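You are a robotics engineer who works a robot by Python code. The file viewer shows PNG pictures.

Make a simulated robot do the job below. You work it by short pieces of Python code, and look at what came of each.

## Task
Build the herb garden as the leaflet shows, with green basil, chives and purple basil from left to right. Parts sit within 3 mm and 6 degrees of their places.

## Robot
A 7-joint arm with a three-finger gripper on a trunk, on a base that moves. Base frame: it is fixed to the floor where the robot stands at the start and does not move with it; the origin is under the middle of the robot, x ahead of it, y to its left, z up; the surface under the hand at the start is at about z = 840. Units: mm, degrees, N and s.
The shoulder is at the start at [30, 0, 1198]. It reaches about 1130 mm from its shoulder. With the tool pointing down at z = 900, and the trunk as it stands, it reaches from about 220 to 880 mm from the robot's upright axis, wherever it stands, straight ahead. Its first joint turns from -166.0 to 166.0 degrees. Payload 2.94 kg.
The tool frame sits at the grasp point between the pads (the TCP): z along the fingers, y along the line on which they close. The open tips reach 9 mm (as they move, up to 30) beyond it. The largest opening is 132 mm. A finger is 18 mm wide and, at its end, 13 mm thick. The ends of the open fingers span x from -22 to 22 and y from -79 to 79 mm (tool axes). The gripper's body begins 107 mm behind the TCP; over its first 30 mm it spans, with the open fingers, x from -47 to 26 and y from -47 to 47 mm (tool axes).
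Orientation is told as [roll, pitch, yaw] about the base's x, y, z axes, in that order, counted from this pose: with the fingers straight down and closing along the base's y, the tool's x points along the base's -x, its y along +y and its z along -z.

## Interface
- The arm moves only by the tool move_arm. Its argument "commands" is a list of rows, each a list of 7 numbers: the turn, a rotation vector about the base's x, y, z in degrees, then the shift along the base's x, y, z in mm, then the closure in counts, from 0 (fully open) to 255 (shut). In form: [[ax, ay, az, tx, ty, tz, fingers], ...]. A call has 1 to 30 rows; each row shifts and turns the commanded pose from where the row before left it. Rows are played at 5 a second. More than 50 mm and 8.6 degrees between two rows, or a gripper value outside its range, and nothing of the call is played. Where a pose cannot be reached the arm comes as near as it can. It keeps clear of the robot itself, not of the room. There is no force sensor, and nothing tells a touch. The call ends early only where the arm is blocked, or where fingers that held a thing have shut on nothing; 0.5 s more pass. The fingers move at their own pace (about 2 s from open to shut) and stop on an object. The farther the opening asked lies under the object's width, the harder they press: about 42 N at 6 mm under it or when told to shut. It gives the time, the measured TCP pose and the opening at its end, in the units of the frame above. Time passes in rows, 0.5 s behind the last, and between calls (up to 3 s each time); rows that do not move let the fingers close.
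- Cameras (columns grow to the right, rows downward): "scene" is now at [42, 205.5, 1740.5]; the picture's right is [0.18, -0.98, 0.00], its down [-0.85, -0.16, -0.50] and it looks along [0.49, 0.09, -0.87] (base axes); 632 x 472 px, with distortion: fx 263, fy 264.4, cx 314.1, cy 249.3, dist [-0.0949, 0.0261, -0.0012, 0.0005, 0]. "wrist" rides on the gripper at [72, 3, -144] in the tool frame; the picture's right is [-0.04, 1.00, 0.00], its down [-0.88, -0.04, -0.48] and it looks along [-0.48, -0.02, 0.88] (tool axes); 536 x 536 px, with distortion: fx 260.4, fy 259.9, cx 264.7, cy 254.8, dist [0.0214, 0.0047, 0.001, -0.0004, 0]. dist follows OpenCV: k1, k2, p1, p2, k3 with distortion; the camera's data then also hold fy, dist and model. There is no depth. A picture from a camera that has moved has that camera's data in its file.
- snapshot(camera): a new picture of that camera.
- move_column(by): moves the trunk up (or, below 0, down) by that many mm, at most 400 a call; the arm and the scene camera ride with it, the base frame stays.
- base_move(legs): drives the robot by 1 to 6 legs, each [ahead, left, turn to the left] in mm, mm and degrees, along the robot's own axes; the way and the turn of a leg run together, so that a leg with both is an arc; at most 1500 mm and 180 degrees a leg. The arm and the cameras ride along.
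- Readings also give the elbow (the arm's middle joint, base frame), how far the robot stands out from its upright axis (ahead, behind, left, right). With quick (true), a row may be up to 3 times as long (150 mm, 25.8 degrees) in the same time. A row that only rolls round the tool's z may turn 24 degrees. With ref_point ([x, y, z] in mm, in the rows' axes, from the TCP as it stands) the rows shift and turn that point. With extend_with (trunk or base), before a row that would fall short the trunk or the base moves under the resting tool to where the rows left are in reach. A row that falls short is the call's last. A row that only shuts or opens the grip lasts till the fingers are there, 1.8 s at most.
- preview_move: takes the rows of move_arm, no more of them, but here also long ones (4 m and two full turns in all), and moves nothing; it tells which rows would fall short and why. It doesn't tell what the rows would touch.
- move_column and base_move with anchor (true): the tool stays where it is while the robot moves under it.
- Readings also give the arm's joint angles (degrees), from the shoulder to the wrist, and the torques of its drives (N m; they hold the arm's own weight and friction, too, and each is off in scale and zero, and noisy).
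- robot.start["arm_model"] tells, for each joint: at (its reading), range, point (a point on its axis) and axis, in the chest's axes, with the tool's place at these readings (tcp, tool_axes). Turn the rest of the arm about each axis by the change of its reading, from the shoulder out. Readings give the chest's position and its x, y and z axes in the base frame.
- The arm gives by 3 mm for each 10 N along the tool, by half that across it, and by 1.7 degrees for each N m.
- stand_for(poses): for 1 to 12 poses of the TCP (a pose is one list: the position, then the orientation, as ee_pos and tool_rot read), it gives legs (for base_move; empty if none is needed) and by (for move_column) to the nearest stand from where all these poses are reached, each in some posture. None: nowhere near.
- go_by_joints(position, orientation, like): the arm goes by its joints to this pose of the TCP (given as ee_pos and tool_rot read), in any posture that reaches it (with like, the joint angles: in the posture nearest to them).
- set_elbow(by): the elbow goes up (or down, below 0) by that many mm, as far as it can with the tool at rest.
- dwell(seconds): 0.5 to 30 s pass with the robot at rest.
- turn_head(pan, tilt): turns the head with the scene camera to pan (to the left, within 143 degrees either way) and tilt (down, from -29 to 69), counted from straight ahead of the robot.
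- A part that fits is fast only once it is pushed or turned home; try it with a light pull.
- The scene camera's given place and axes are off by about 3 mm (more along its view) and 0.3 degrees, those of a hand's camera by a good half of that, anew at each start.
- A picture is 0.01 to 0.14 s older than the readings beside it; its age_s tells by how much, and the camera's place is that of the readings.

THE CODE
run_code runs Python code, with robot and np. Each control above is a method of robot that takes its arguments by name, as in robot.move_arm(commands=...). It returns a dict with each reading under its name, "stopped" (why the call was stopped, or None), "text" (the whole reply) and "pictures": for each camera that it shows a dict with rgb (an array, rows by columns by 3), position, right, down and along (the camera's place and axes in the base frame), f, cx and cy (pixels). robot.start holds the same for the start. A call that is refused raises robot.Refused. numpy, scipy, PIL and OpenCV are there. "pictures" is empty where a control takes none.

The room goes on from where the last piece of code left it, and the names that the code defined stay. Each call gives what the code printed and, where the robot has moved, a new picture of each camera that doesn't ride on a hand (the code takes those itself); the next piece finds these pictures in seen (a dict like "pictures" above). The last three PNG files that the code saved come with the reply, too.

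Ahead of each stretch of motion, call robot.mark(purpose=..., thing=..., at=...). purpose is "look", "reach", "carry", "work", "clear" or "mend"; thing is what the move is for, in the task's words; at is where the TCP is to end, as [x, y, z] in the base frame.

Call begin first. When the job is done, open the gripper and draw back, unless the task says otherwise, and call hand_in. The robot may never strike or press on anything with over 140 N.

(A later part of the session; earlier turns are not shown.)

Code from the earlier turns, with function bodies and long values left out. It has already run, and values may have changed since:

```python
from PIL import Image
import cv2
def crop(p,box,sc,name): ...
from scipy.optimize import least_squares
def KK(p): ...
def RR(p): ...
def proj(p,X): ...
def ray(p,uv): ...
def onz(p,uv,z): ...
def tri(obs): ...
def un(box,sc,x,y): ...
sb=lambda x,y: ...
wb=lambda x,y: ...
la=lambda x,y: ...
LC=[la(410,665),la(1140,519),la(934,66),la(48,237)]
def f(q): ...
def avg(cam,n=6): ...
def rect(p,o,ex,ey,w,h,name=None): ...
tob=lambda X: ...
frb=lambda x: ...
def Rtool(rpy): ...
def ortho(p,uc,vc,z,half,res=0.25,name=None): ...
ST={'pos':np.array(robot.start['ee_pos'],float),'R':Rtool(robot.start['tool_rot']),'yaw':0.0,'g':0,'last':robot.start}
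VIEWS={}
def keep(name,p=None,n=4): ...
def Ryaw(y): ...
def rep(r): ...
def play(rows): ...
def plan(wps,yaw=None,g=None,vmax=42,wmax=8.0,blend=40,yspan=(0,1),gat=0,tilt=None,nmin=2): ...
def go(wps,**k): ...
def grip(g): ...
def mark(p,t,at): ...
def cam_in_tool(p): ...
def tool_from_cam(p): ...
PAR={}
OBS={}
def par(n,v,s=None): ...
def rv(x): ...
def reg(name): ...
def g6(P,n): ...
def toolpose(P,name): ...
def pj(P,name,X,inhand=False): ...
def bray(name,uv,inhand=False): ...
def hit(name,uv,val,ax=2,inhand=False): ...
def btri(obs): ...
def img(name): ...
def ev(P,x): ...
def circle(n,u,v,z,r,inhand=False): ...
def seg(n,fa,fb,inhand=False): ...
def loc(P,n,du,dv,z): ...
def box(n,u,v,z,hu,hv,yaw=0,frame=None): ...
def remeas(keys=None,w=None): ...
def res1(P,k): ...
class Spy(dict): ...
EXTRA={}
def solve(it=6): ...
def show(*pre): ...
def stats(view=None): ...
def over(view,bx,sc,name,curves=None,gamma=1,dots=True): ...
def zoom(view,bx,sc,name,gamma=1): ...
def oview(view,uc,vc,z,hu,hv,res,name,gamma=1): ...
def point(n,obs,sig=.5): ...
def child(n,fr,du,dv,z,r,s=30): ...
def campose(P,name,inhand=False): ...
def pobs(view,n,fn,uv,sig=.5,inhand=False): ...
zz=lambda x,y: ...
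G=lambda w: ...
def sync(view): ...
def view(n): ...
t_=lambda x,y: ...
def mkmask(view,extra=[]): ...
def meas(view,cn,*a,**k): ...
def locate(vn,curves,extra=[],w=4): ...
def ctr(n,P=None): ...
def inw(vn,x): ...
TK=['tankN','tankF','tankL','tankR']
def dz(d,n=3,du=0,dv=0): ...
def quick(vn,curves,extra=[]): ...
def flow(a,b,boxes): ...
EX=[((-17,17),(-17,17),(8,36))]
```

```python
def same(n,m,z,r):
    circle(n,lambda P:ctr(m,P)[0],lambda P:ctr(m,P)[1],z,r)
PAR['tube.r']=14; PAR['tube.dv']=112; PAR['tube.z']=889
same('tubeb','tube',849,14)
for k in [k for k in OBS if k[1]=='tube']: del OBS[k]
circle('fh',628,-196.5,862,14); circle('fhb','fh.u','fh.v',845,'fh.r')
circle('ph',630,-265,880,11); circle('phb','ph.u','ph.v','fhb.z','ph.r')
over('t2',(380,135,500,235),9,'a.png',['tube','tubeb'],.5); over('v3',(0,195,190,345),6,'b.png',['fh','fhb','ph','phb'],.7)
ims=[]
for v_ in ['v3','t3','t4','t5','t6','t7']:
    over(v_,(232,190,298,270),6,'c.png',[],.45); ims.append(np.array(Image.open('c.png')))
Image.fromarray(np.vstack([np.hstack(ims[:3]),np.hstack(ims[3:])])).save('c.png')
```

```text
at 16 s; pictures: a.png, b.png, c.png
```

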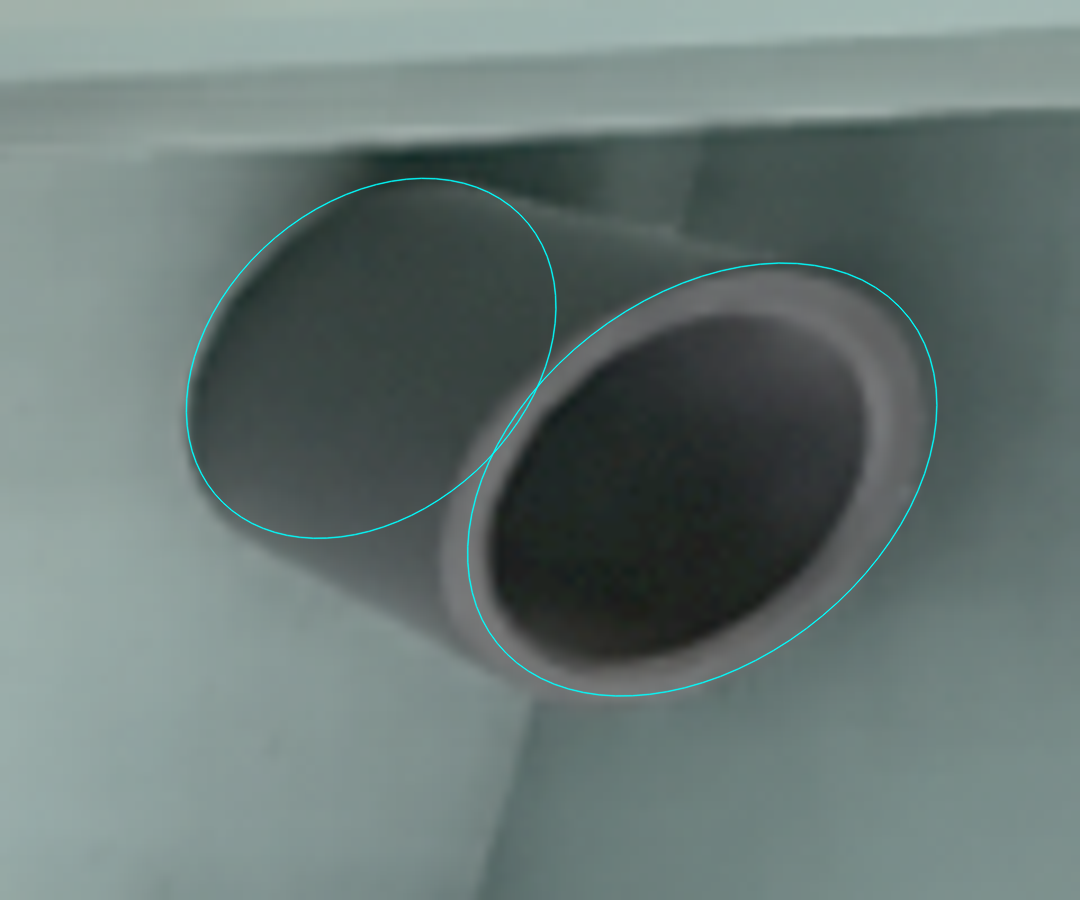

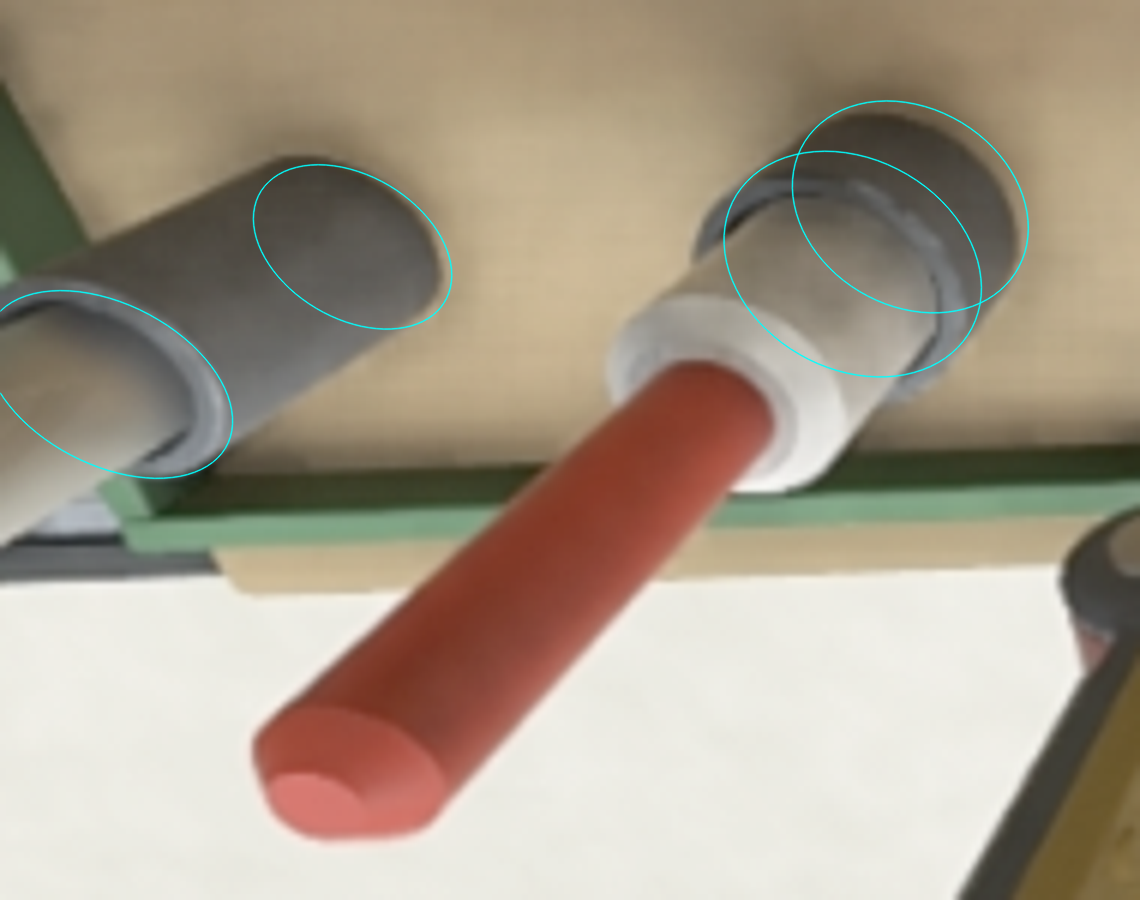

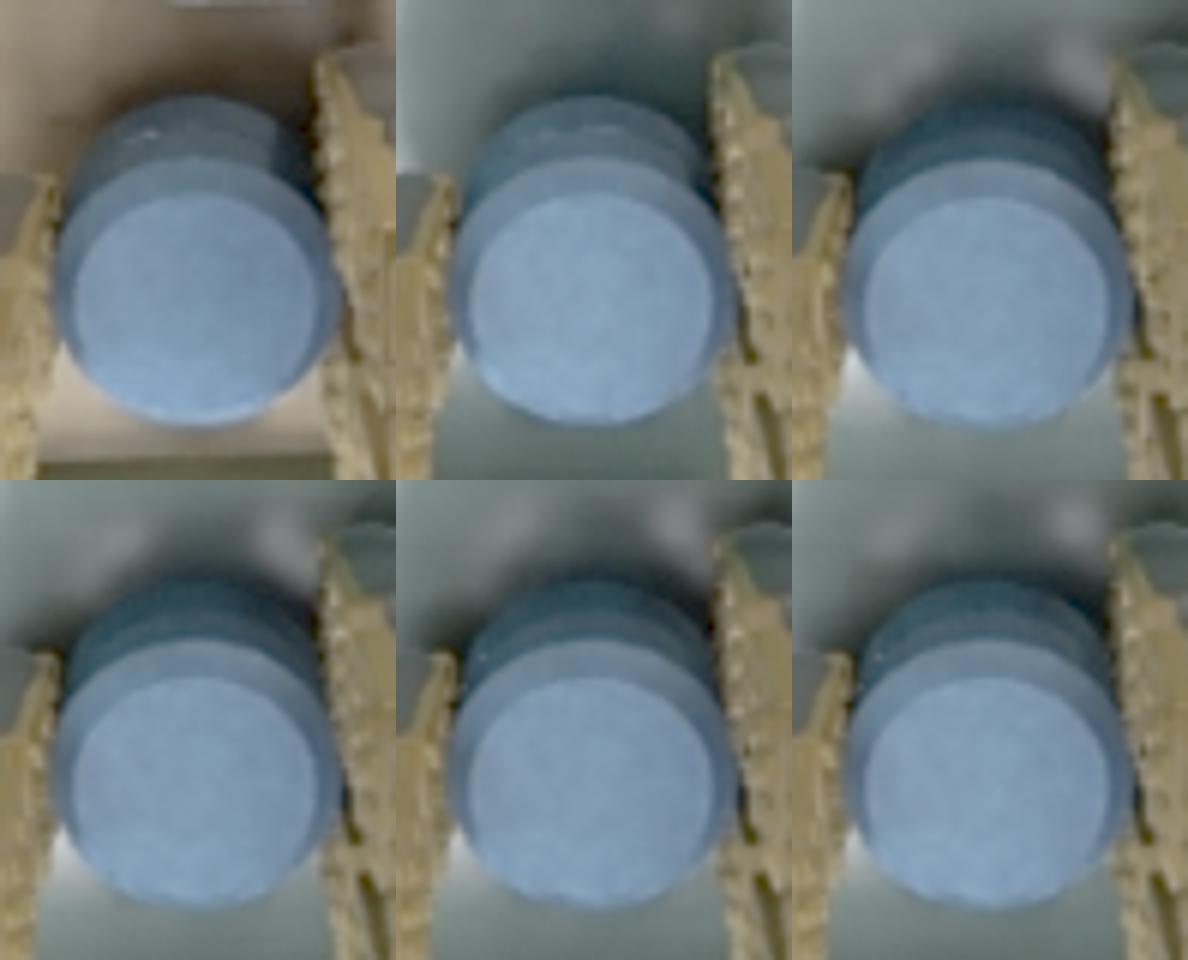

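```python
same('tubei','tube','tube.z',11); PAR['tube.z']=887.5; PAR['tube.du']=-26
for v_ in ['t1','t2','t3','t4','t5','t6','t7']:
    meas(v_,'tubeb',(200,335),w=2.5); meas(v_,'tubei',(150,380),w=2.5)
PAR.update({'fh.u':630,'fh.v':-197.5,'fh.z':864,'ph.u':630,'ph.v':-267,'ph.r':11.5})
for v_ in ['v0','v1','v2','v3']:
    meas(v_,'fhb',(70,210),w=2.5); meas(v_,'phb',(50,190),w=2.5)
solve(); remeas([k for k in OBS if k[1] in('tubeb','tubei','fhb','phb')],w=1.5)
EXTRA['tubepos']=lambda P:np.array([P['tube.du']+26,P['tube.dv']-112])/.3
solve()
show('he','tank','tube','tubei','tubeb','peg','pegb','fh','fhb','ph','hp','hpb','pump','sock')
for v_ in ['v3','t3','t4','t5','t6','t7']: print(v_,toolpose(PAR,v_)[0],inw(v_,ctr('hpb')),ctr('peg'))
over('t2',(380,135,500,235),9,'a.png',['tubei','tubeb'],.5); over('v3',(0,195,190,345),6,'b.png',['fh','fhb','ph','phb'],.7)
```

```text
he x=0.75(0.84) y=0.29(0.41) z=-0.07(1.41) a=-0.10(0.06) b=-0.13(0.05) c=-0.13(0.05)
tank u=519.49(0.88) v=316.08(0.45) yaw=-0.48(0.06) z=925.22(1.44) hu=64.96(0.12) hv=140.02(0.23)
tube du=-25.97(0.13) dv=111.94(0.23) z=887.49(1.46) r=14.50(30.00)
tubei r=11.56(0.04)
tubeb z=850.47(1.49) r=14.37(0.08)
peg du=0.03(0.19) dv=-0.16(0.14) z=859.17(1.56) r=3.75(0.11)
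pegb z=850.81(1.56)
fh u=629.30(0.96) v=-197.93(0.64) z=864.00(-1.00) r=14.36(0.16)
fhb z=846.30(1.73)
ph u=628.76(0.97) v=-265.25(0.83) z=880.00(4.03) r=11.39(0.16)
hp u=0.27(0.78) v=0.19(0.38) z=12.20(1.84)
hpb z=33.94(2.26)
pump u=630.11(0.83) v=-112.76(0.49) z=867.45(1.89) r=15.80(0.13)
sock du=79.92(0.46) dv=-0.14(0.15) z=924.95(1.51) r=15.01(0.13)
v3 [ 629.76 -113.87  879.68] [ 629.3  -113.6   845.74] [519.51 315.92 859.17]
t3 [519.89 316.02 894.43] [519.54 316.2  860.49] [519.51 315.92 859.17]
t4 [520.23 315.82 882.26] [519.83 315.89 848.32] [519.51 315.92 859.17]
t5 [520.25 315.85 882.13] [519.96 315.93 848.18] [519.51 315.92 859.17]
t6 [519.91 316.01 884.62] [519.71 316.19 850.68] [519.51 315.92 859.17]
t7 [519.94 316.21 886.55] [519.71 316.35 852.6 ] [519.51 315.92 859.17]
at 16 s; pictures: a.png, b.png
```

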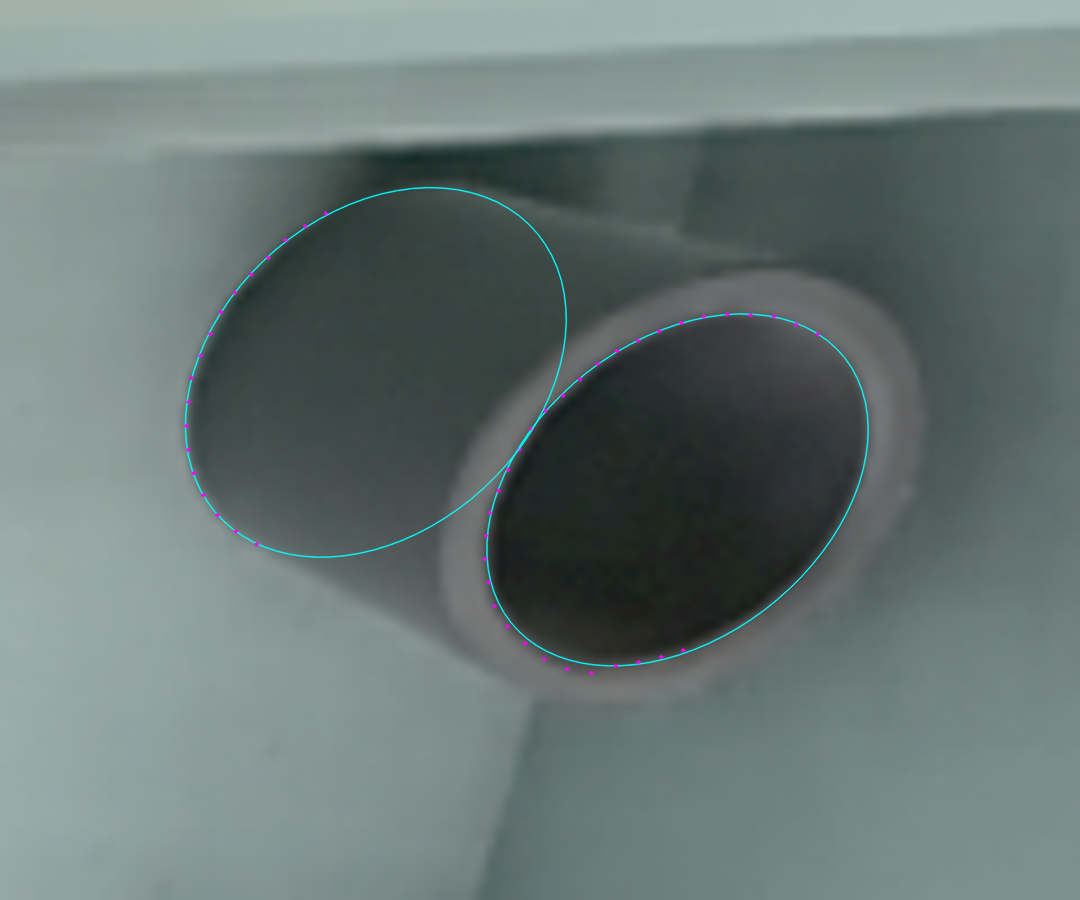

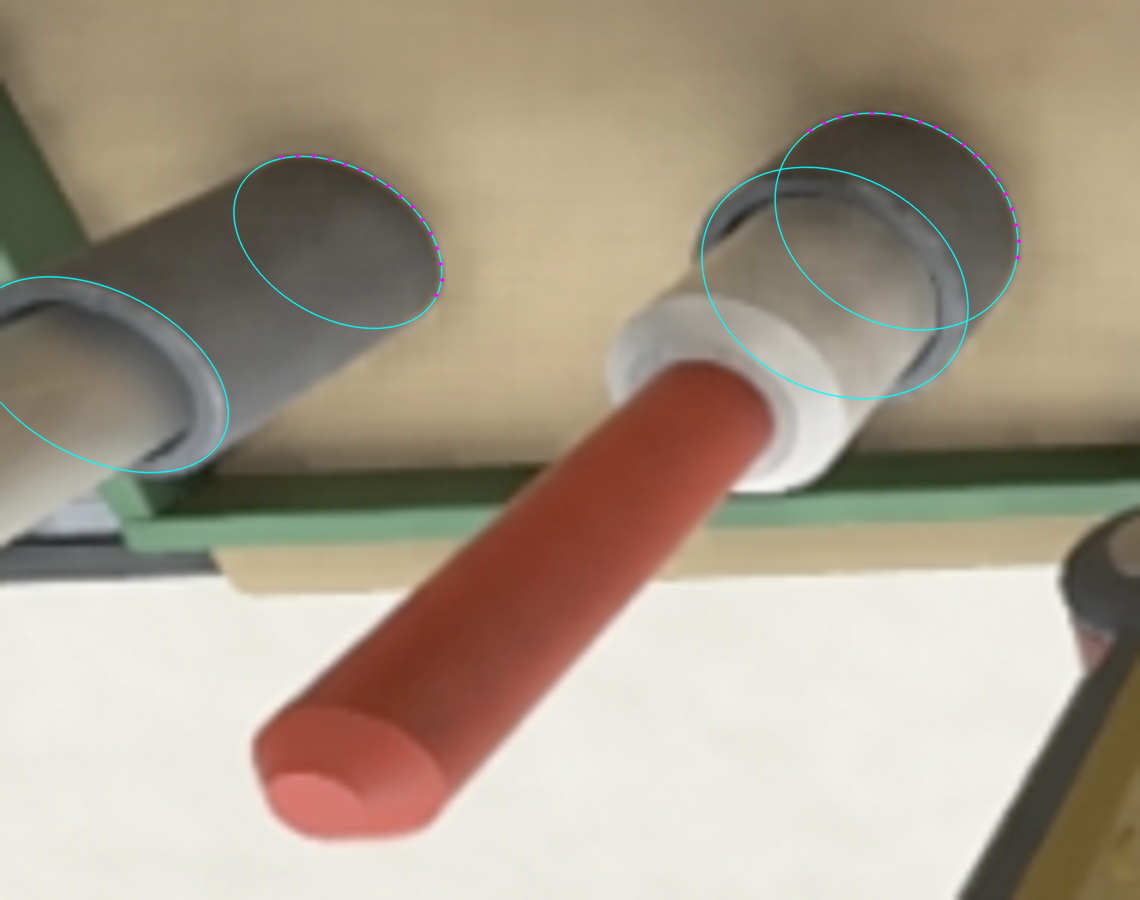

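```python
TK2=TK+[('tubeb',(200,335)),('tubei',(150,380))]
mark('mend','blue pump',[520,315.8,882.2])
dz(9,2); view('t8')
dz(-23.5,5); view('t9')
mark('work','blue pump',[520,315.8,883])
dz(11.1,4); view('t10')
for v_ in ['t8','t9','t10']: locate(v_,TK2,EX)
for v_ in ['t5','t6','t8','t9','t10']: print(v_,flow('t4',v_,[(405,150,510,230),(245,220,285,265),(100,130,200,185)]).round(2).tolist())
```

```text
t 17.2 bench [519.02 316.52 894.7 ] cmd [519.99 315.26 896.5 ] rot [0.0, 0.1, 23.4] w 31.0 tq [1.15, -32.54, -13.92, -11.21, 0.0, 0.14, -0.07]  
t8 tool [519.   315.78 895.36] cmd [519.99 315.26 896.5 ]
t 18.4 bench [520.9  315.82 882.1 ] cmd [519.99 315.26 873.  ] rot [-0.2, -0.1, 23.2] w 31.0 tq [-1.94, -21.53, -9.03, -7.96, 0.45, -2.13, -0.19]  
t9 tool [520.4  315.56 882.42] cmd [519.99 315.26 873.  ]
t 19.4 bench [520.99 315.78 882.1 ] cmd [519.99 315.26 884.1 ] rot [-0.2, -0.1, 23.2] w 31.0 tq [-1.37, -36.79, -15.19, -13.39, 0.4, -0.46, -0.2]  
t10 tool [520.44 315.55 882.43] cmd [519.99 315.26 884.1 ]
t8/tankN n49 0.11; t8/tankF n4 0.53; t8/tankL n17 0.11; t8/tankR n16 0.07; t8/tubeb n17 0.09; t8/tubei n32 0.11
t8 x=0.30(0.20) y=1.04(0.22) z=0.18(0.20) a=0.03(0.05) b=-0.01(0.05) c=-0.01(0.03)
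t8 tool [519.29 316.83 895.54] rpy [ 0.04  0.11 -0.  ] cmd [519.99 315.26 884.1 ]
t9/tankN n45 0.18; t9/tubeb n21 0.07; t9/tubei n34 0.17
t9 x=-0.20(0.19) y=-0.06(0.25) z=-0.58(0.32) a=-0.00(0.06) b=0.00(0.05) c=0.01(0.03)
t9 tool [520.21 315.5  881.84] rpy [-0.17 -0.02 -0.09] cmd [519.99 315.26 884.1 ]
t10/tankN n45 0.11; t10/tubeb n20 0.09; t10/tubei n33 0.18
t10 x=-0.17(0.18) y=-0.08(0.24) z=-0.53(0.31) a=-0.01(0.06) b=0.01(0.05) c=0.02(0.03)
t10 tool [520.27 315.48 881.9 ] rpy [-0.17  0.02 -0.09] cmd [519.99 315.26 884.1 ]
t5 [[0.17, 0.16, 1.0], [-0.02, -0.01, 1.0], [0.49, 0.38, 0.99]]
t6 [[-3.2, 0.04, 0.99], [0.03, -0.27, 0.99], [2.02, 0.77, 0.99]]
t8 [[-14.38, -2.67, 0.94], [0.59, -0.85, 0.92], [7.64, -0.63, 0.96]]
t9 [[0.82, 0.5, 1.0], [-0.08, 0.33, 0.99], [-0.85, 0.62, 0.99]]
t10 [[0.85, 0.34, 1.0], [-0.01, 0.36, 0.99], [-0.88, 0.42, 0.99]]
at 19 s; pictures: scene
```

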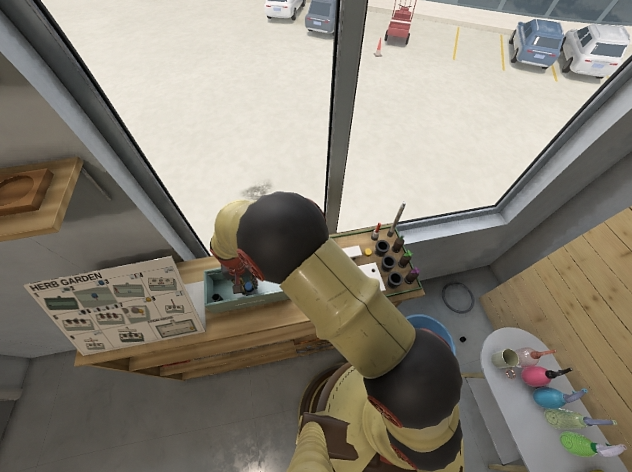

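```python
mark('clear','blue pump',[520,315.5,960])
play([[0,0,0,0,0,-1.3,G(44)],[0,0,0,0,0,0,G(44)],[0,0,0,0,0,0,G(44)]])
assert ST['last']['width']>38
mark('reach','red float',[629.3,-198.5,952])
go([[520,315.3,1000],[630,-197,992]],blend=60,g=G(32),gat=.4)
view('f1')
LAMP=[('lampN',(.06,.94)),('lampR',(.1,.9)),('lampF',[(.04,.4),(.6,.96)])]
locate('f1',LAMP+['lidR','cap',('lcap',(-60,110)),('pot1',(185,355)),('pot2',(185,355)),('fhb',(110,210)),('phb',(50,190))])
over('f1',(0,0,536,400),2.3,'a.png')
```

```text
t 20.4 bench [519.46 317.53 884.  ] cmd [519.99 315.26 882.8 ] rot [0.1, -0.1, 23.2] w 43.4 tq [0.87, -34.61, -14.69, -9.7, -0.06, -0.1, -0.17]  
t 24.4 bench [ 630.04 -195.02  993.5 ] cmd [ 630. -197.  992.] rot [0.0, 0.2, 23.2] w 31.6 tq [-0.63, -34.33, -14.69, -13.55, -0.08, -0.01, -0.07]  
f1 tool [ 629.5  -194.69  993.03] cmd [ 630. -197.  992.]
f1/lampN n41 0.09; f1/lampR n17 0.27; f1/lampF n50 0.14; f1/lidR n15 0.13; f1/cap n39 0.39; f1/lcap n15 0.09; f1/pot1 n40 0.19; f1/pot2 n23 0.15; f1/fhb n9 0.06; f1/phb n10 0.05
f1 x=0.14(0.31) y=-0.93(0.32) z=-0.42(0.31) a=-0.00(0.05) b=-0.01(0.06) c=0.04(0.03)
f1 tool [ 629.63 -195.62  992.6 ] rpy [ 0.06  0.27 -0.04] cmd [ 630. -197.  992.]
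at 24 s; pictures: scene, a.png
```

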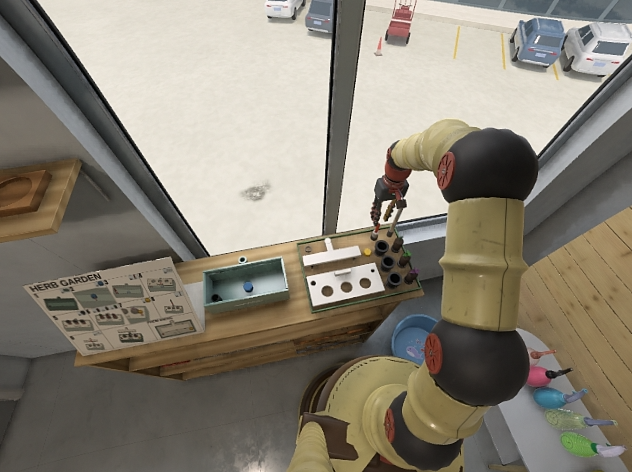

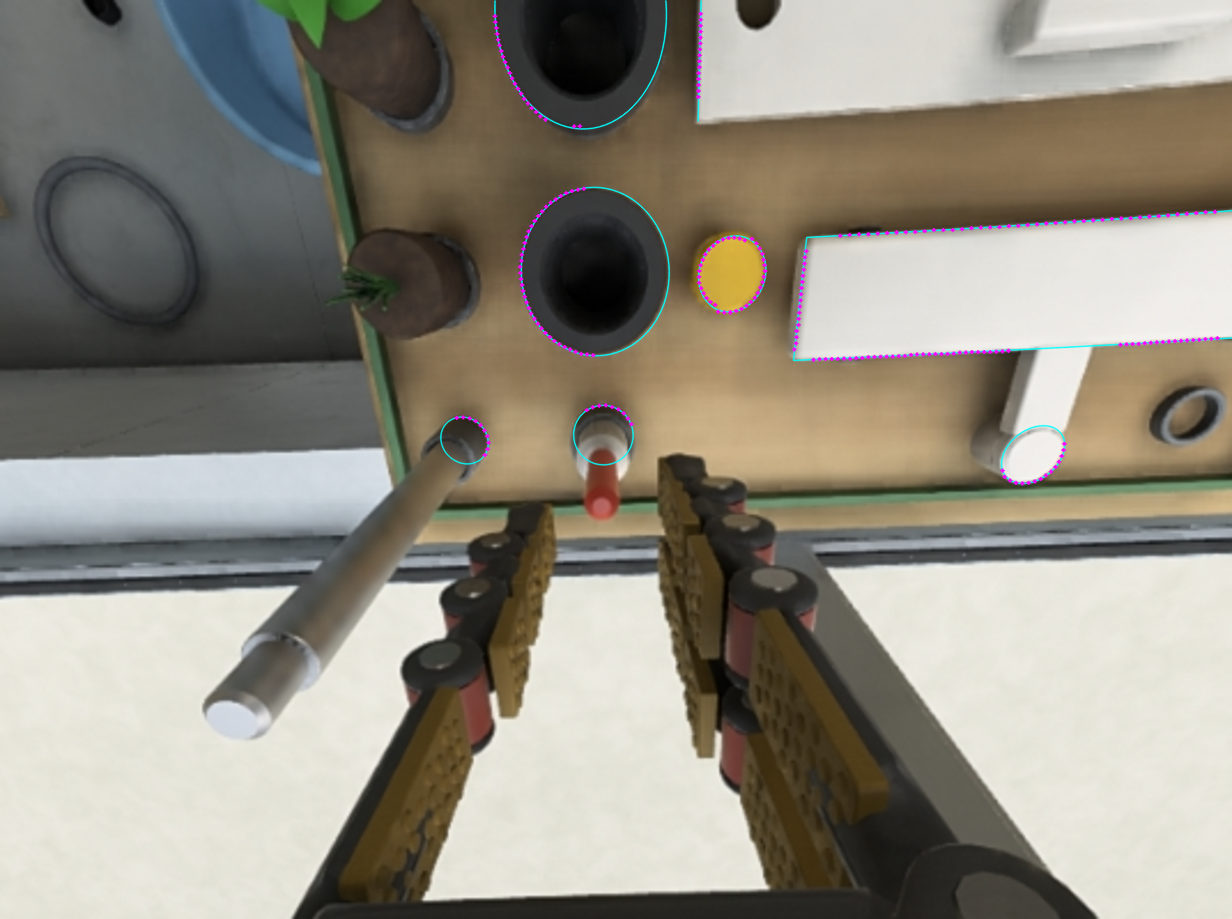

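```python
for k in [k for k in OBS if k[0] in('t4','t5','t6','t7','t8','t9','t10') or k[1]=='pred']: del OBS[k]
point('ftop',[('f1',t_(601.5,506)),('v3',un((0,195),6,318,806)),('v2',wb(245,518)),('v1',wb(334,450))])
point('ptop',[('f1',t_(232,719)),('v0',un((70,90),5,428,1130)),('S:v0',sb(1044,63))])
solve(); show('ftop','ptop','fh')
circle('rod','ftop.u','ftop.v',lambda P:P['ftop.z']-3,5.5); circle('fbody','ftop.u','ftop.v',886,10.5)
over('v3',(0,195,190,345),5,'a.png',['rod','fbody'],.7); over('f1',(230,165,295,240),10,'b.png',['rod','fbody']); zoom('f1',(75,250,165,335),9,'c.png')
```

```text
ftop u=628.94(0.93) v=-197.28(0.63) z=944.85(1.56)
ptop u=629.55(5.19) v=-265.85(5.26) z=1048.19(6.48)
fh u=629.30(0.90) v=-197.63(0.54) z=864.00(-1.00) r=14.36(0.15)
at 24 s; pictures: a.png, b.png, c.png
```

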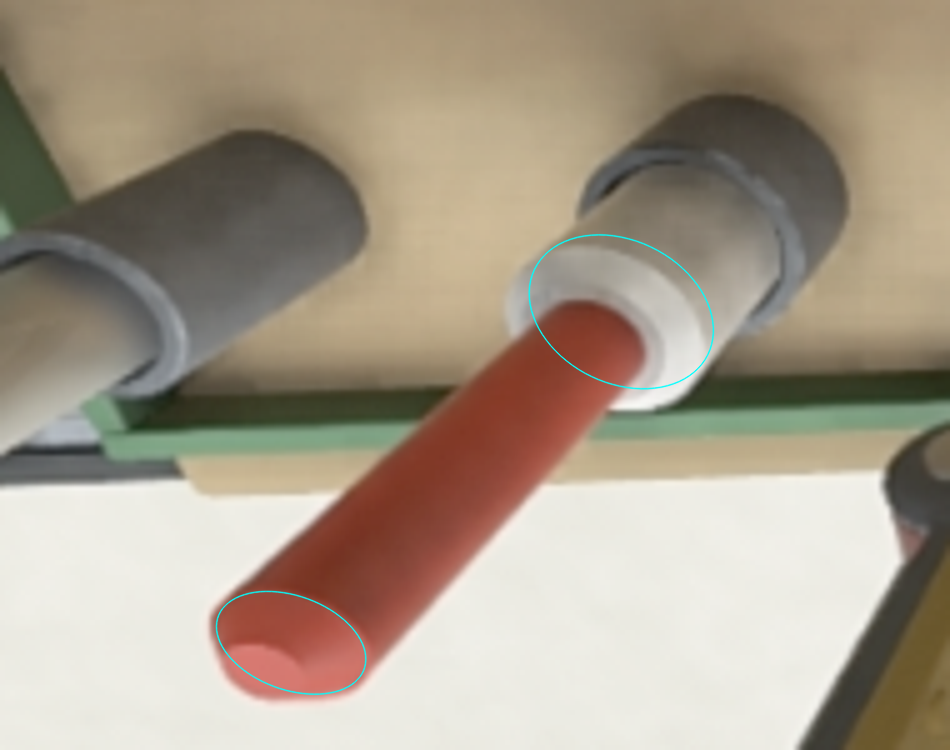

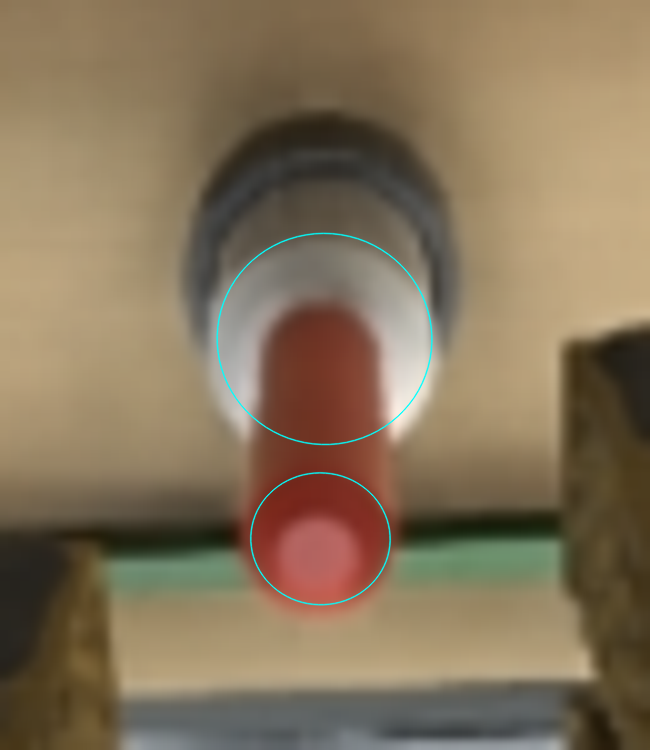

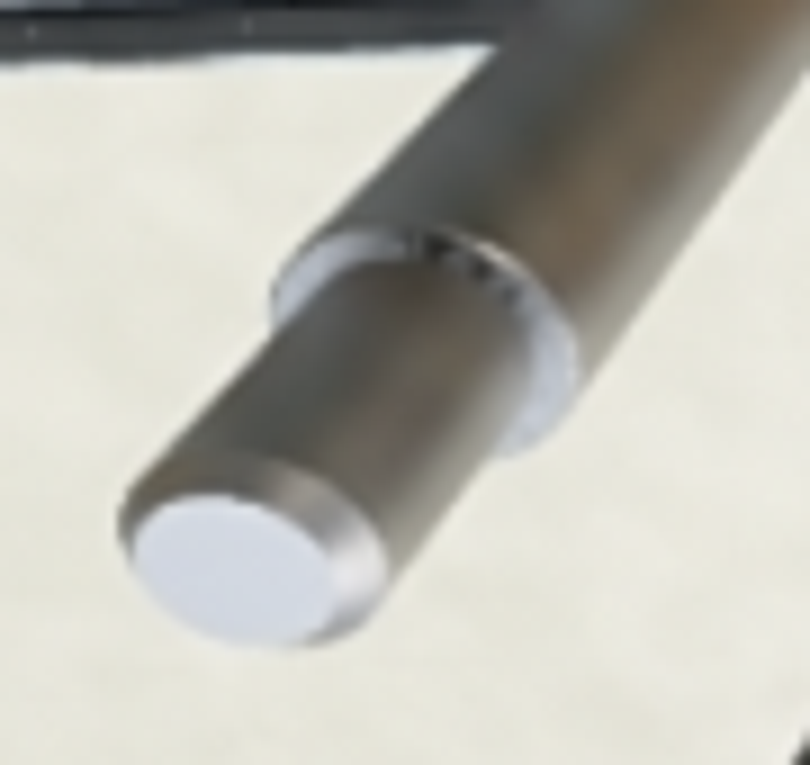

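```python
sync('f1')
go([[629.3,-198.1,949]],vmax=25); grip(G(4)); view('f2')
print(toolpose(PAR,'f2')[0]); assert ST['last']['width']>7
zoom('f2',(200,160,340,310),6,'b.png')
tb=ctr('tube'); print(tb)
mark('carry','red float',[tb[0],tb[1],953])
go([[629.3,-198.1,1060],[tb[0],tb[1]-.7,1060],[tb[0],tb[1]-.7,1030]],blend=[60,15])
view('f3'); locate('f3',TK+[('tubeb',(200,335)),('sock',(-100,100))],[((-12,12),(-12,12),(0,105))])
over('f3',(0,0,536,400),2.3,'a.png')
```

```text
sync [-0.37  1.39  0.53] tilt [ 0.05  0.27 -0.04]
t 25.8 bench [ 629.54 -200.24  948.3 ] cmd [ 629.3 -198.1  949. ] rot [-0.1, 0.2, 23.2] w 31.6 tq [1.29, -34.5, -14.52, -13.35, -0.25, 0.16, -0.07]  
t 28.1 bench [ 629.35 -200.16  948.  ] cmd [ 629.3 -198.1  949. ] rot [0.0, -0.2, 23.2] w 10.0 tq [2.71, -34.77, -14.54, -12.06, -0.27, 0.21, -0.08]  
f2 tool [ 629.47 -199.51  947.89] cmd [ 629.3 -198.1  949. ]
[ 629.47 -199.51  947.89]
[494.62 427.9  887.64]
t 32.8 bench [ 494.89  427.08 1029.3 ] cmd [ 494.62  427.2  1030.  ] rot [-0.1, -0.2, 23.2] w 10.0 tq [0.72, -33.04, -15.52, -15.34, -0.15, 0.1, -0.08]  
f3 tool [ 494.7   427.04 1029.18] cmd [ 494.62  427.2  1030.  ]
f3/tankN n58 0.10; f3/tankF n40 0.05; f3/tankL n10 0.10; f3/tankR n32 0.11; f3/tubeb n6 0.10; f3/sock n15 0.11
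f3 x=-0.27(0.34) y=-0.31(0.35) z=-0.33(0.35) a=0.02(0.05) b=0.01(0.05) c=0.01(0.04)
f3 tool [ 494.43  426.74 1028.85] rpy [-0.07 -0.11 -0.12] cmd [ 494.62  427.2  1030.  ]
at 33 s; pictures: scene, b.png, a.png
```

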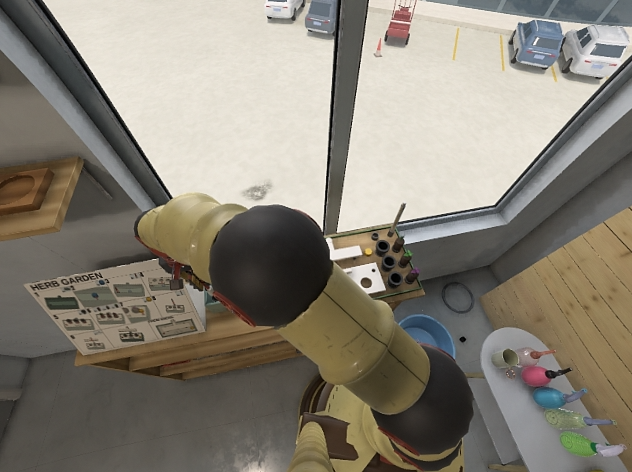

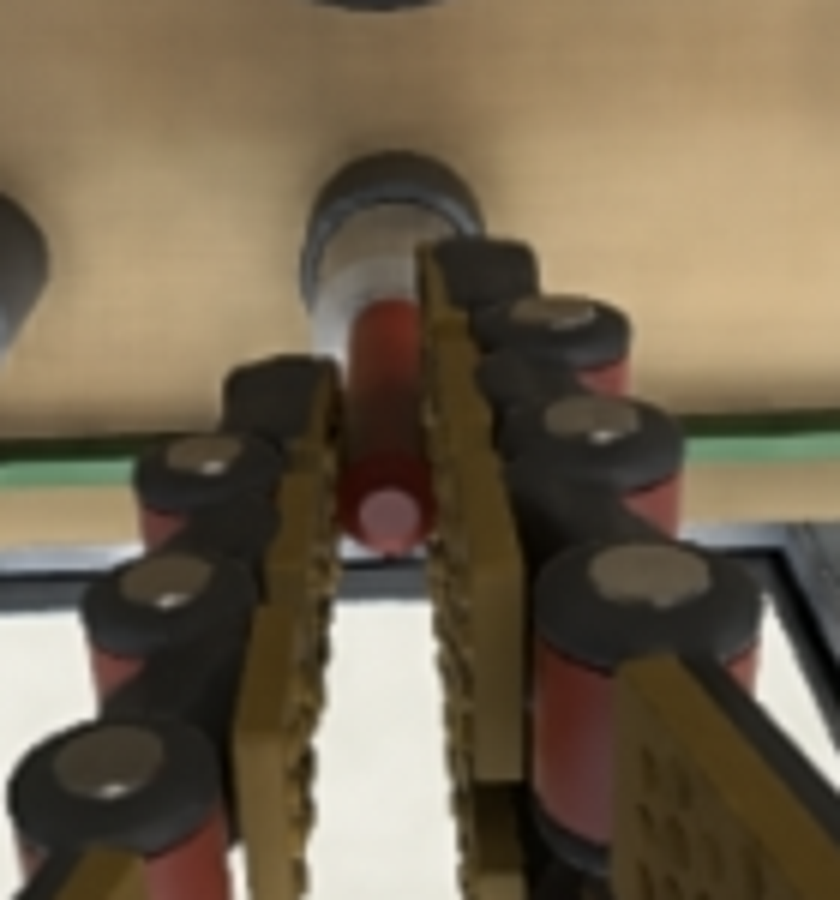

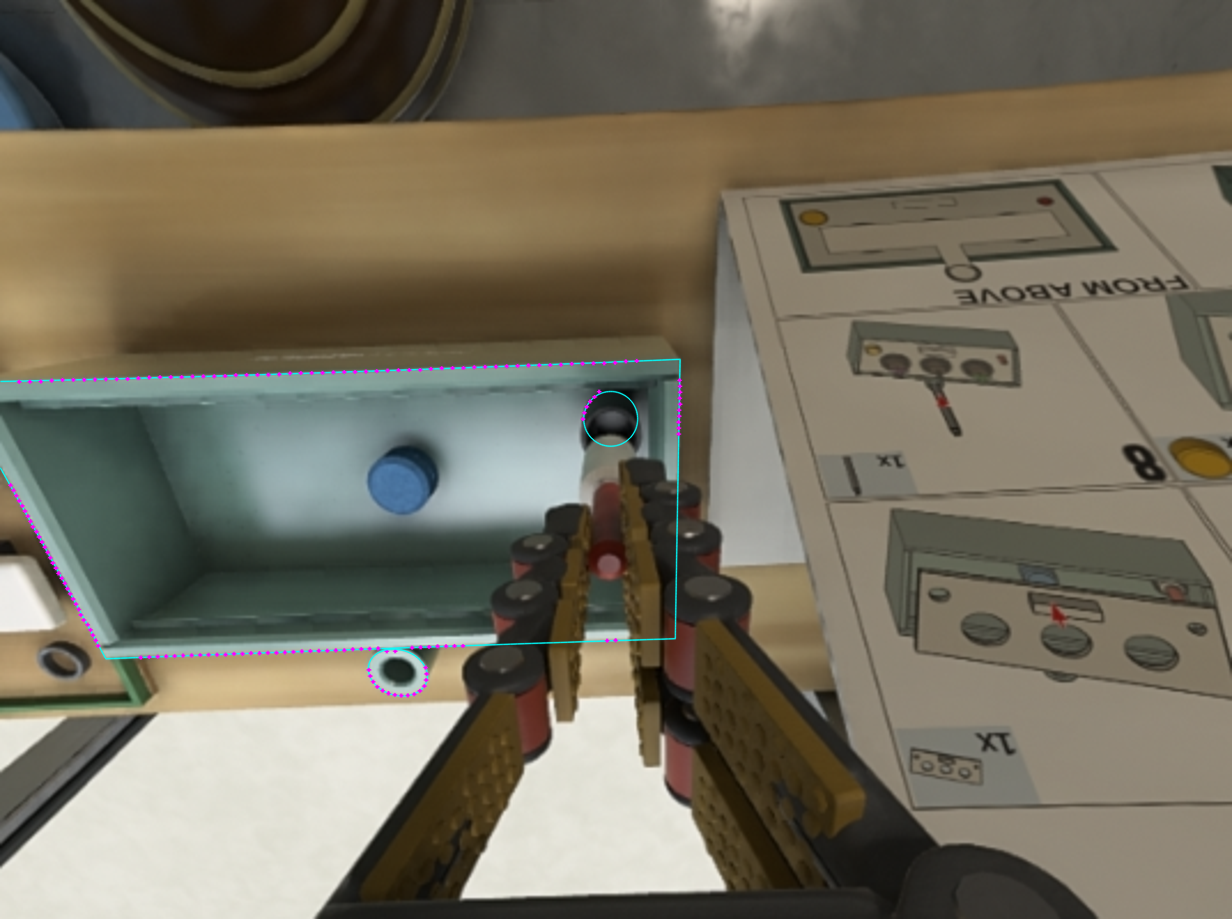

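```python
Xb,e=btri([('t1',t_(1013,103)),('f3',t_(723,191)),('S:v0',LC[1])]); print(Xb,e)
for v_,uv in [('t1',(1230,345)),('f3',(847,738)),('f3',(778,383))]: print(hit(v_,t_(*uv),Xb[1],1))
def f(q):
    o=list(pj(PAR,'S:v0',q)-LC[2])
    for v_,uv in [('t1',(1230,345)),('f3',(847,738))]:
        c,d=bray(v_,t_(*uv)); n=np.cross(d,q-Xb); o.append((c-Xb)@n/np.linalg.norm(n))
    return o
r=least_squares(f,[545,480,1090]); print(r.x,r.fun); LTOP=r.x
Xl=hit('S:v0',LC[0],Xb[2]); print(Xl)
for i,(xs,ys,zs) in enumerate([((-47,26),(-47,47),(-107,-137))]):
    names=[]
    for z in (-107,-137,-167,-197):
        c=[(xs[0],ys[0],z),(xs[0],ys[1],z),(xs[1],ys[1],z),(xs[1],ys[0],z)]
        for j in range(4): n='body%d_%d'%(z,j); seg(n,lambda P,a=c[j]:a,lambda P,a=c[(j+1)%4]:a,True); names.append(n)
over('S:v0',(320,115,420,215),9,'a.png',names,.6); over('S:v2',(335,160,405,240),11,'b.png',names,.6); zoom('f3',(225,160,305,260),10,'c.png',.7)
```

```text
[397.13 482.8  846.82] [[-0.4, -0.1], [-0.8, 0.6], [-0.4, 0.1]]
[472.52 482.8  979.82]
[ 524.53  482.8  1063.4 ]
[458.02 482.8  973.74]
[ 545.09  480.36 1111.08] [-0.17  0.07 -0.02 -0.07]
[395.8  898.51 846.82]
at 33 s; pictures: a.png, b.png, c.png
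```

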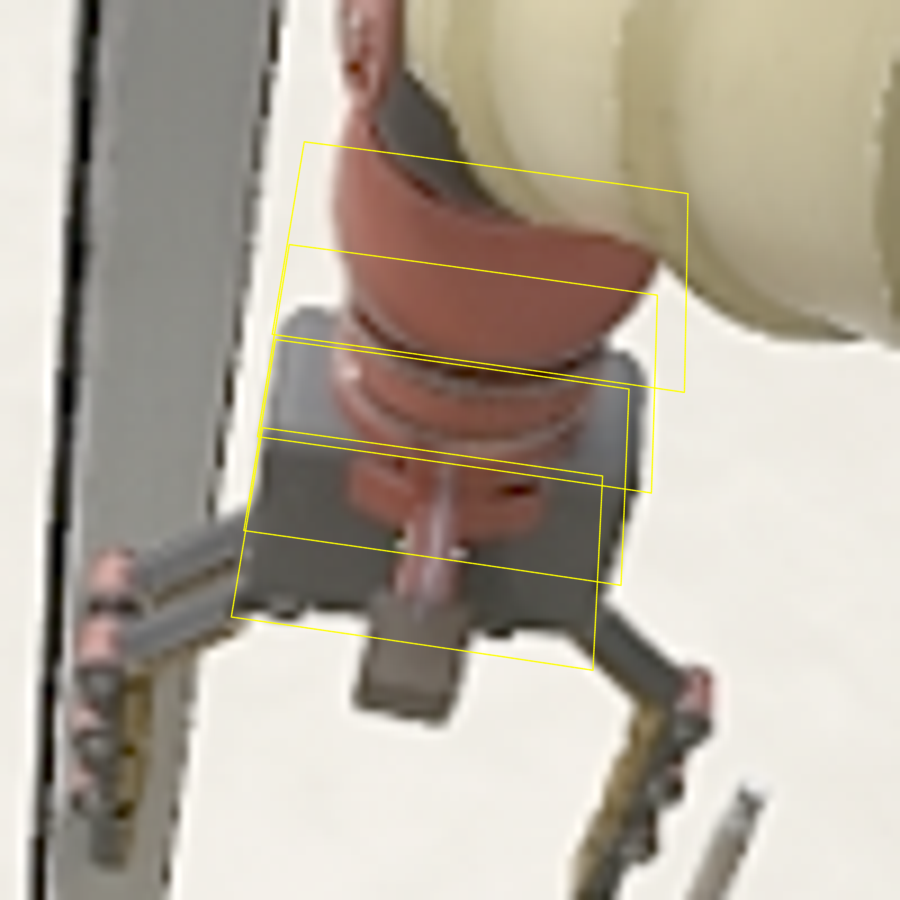

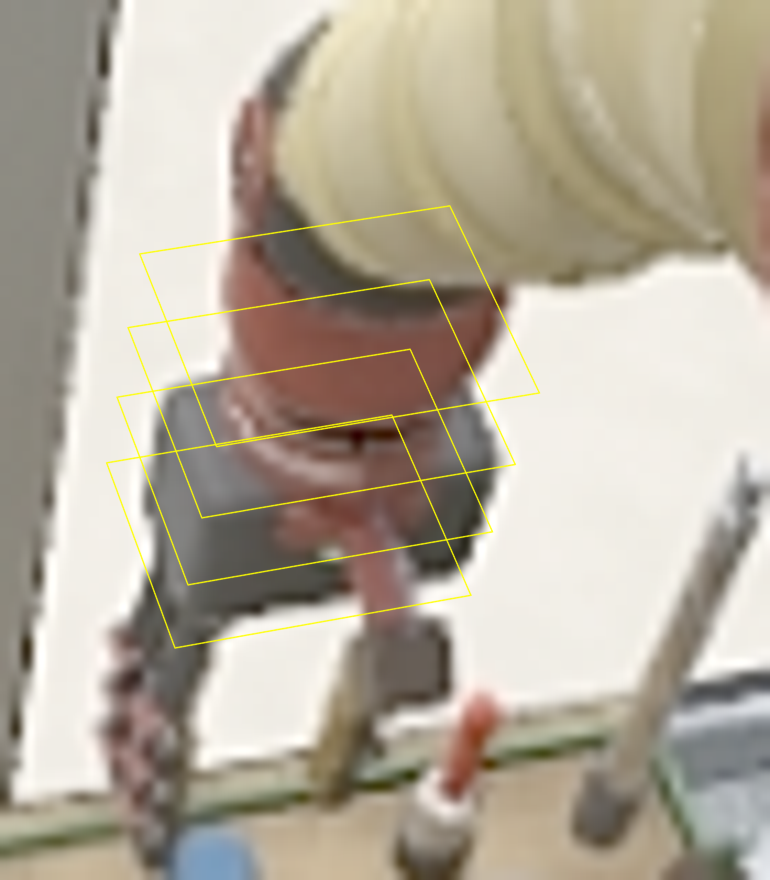

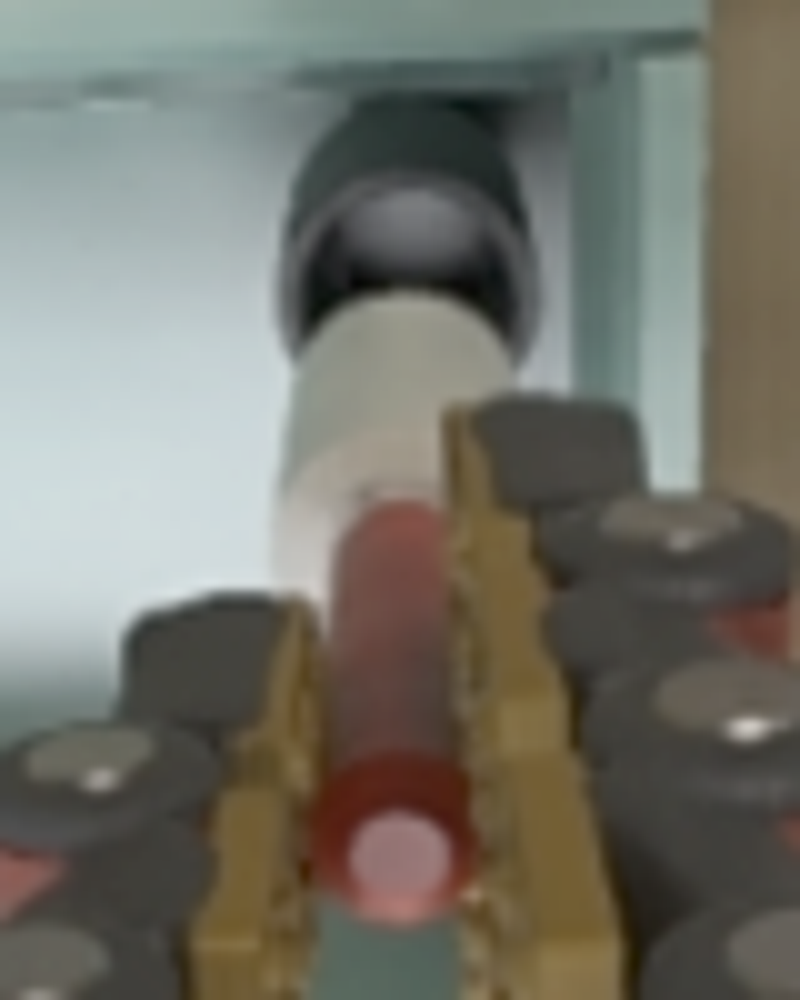

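```python
circle('hf',0,.8,(99,1.),(11,.2),True); meas('f3','hf',(-70,65),w=3); solve(); show('hf')
print('top in hand',hit('f3',un((225,160),10,399,857),3,2,True))
sync('f3'); d=ctr('tube')-inw('f3',ctr('hf')); print(d); tgt=tob(ST['pos'])+d; tgt[2]=994
go([tgt],yaw=15.3,vmax=20)
view('f4'); locate('f4',TK+[('tubeb',(200,335)),('sock',(-100,100))],[((-12,12),(-12,12),(0,105))])
print(ctr('tube')-inw('f4',ctr('hf'))); over('f4',(225,160,305,260),10,'c.png',['hf','tube','tubei'],.7); over('f4',(0,0,536,400),2,'a.png')
```

```text
hf u=0.52(0.97) v=1.21(0.42) z=99.03(0.99) r=10.97(0.17)
top in hand [0.21 0.48 3.  ]
sync [-0.19 -0.46 -1.15] tilt [-0.07 -0.11 -0.12]
[  0.72   0.28 -42.04]
t 33.6 bench [494.77 426.8  995.  ] cmd [495.15 427.02 994.  ] rot [0.2, 0.0, 15.6] w 10.0 tq [1.42, -34.77, -15.26, -13.4, -0.04, -0.09, -0.1]  
f4 tool [494.79 427.39 995.23] cmd [495.15 427.02 994.  ]
f4/tankN n53 0.08; f4/tankF n32 0.10; f4/tankL n10 0.05; f4/tankR n24 0.13; f4/tubeb n4 0.06
f4 x=0.68(0.29) y=0.03(0.32) z=-0.55(0.33) a=0.04(0.05) b=-0.01(0.05) c=0.01(0.04)
f4 tool [495.47 427.43 994.68] rpy [ 0.27  0.09 -7.7 ] cmd [495.15 427.02 994.  ]
[-0.4  -1.03 -7.87]
at 34 s; pictures: scene, c.png, a.png
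```

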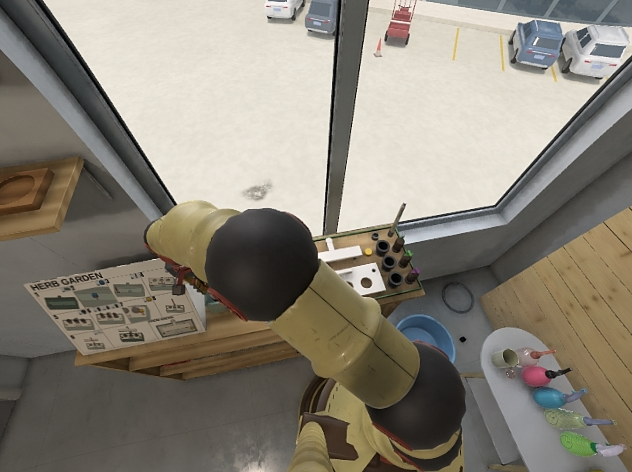

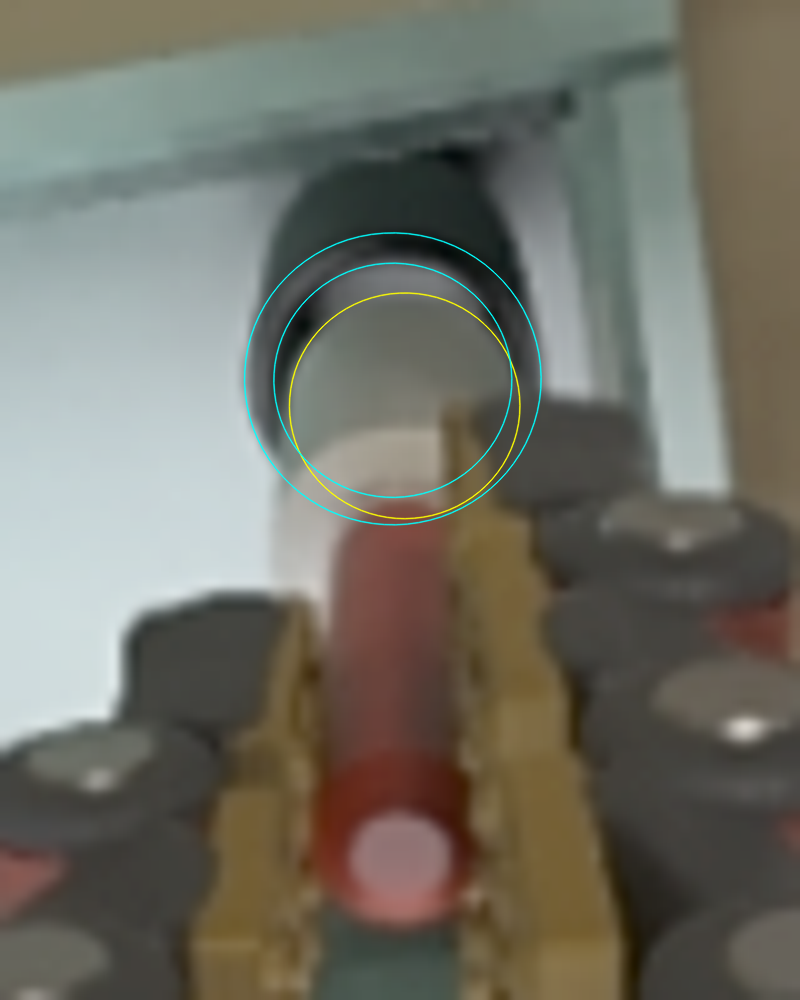

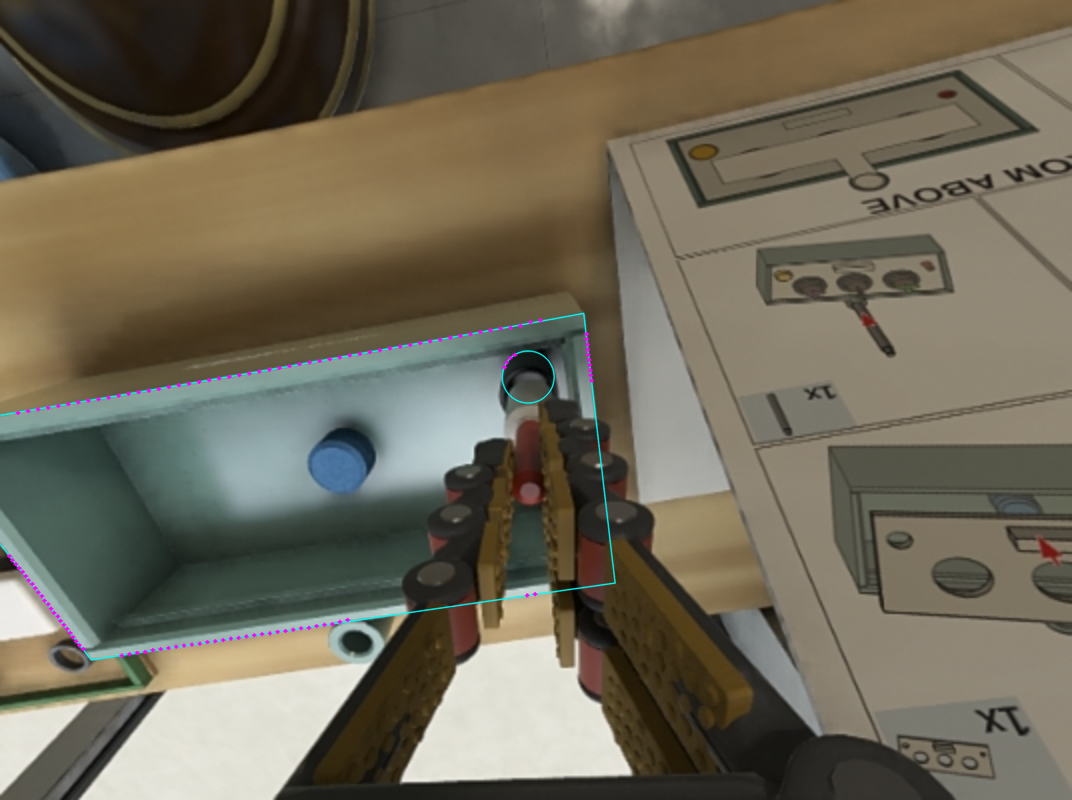

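```python
sync('f4'); d=ctr('tube')-inw('f4',ctr('hf')); tgt=tob(ST['pos'])+d
play([[0,0,0]+list(frb([d[0],d[1],-3]))+[ST['g']]]+[[0,0,0,0,0,z,ST['g']] for z in (-5,-9,-12,-10,-5,-3)])
view('f5'); locate('f5',TK,[((-12,12),(-12,12),(0,105))]); print(inw('f5',ctr('hf')))
over('f5',(225,160,305,260),10,'c.png',['hf','tube','tubei'],.7); over('f5',(0,0,536,400),2,'a.png')
```

```text
sync [0.32 0.41 0.68] tilt [0.28 0.05 0.3 ]
t 35.2 bench [495.66 427.62 951.4 ] cmd [495.07 426.4  947.68] rot [0.2, -0.1, 15.1] w 10.0 tq [1.84, -30.29, -14.33, -11.65, -0.3, -0.77, -0.09]  
f5 tool [495.76 426.85 951.05] cmd [495.07 426.4  947.68]
f5/tankN n49 0.08; f5/tankL n8 0.10
f5 x=-0.37(0.28) y=-0.15(0.29) z=-0.09(0.54) a=-0.01(0.06) b=0.00(0.06) c=0.02(0.05)
f5 tool [495.39 426.7  950.97] rpy [ 0.21 -0.1  -8.17] cmd [495.07 426.4  947.68]
[495.35 428.35 851.94]
at 35 s; pictures: scene, c.png, a.png
```

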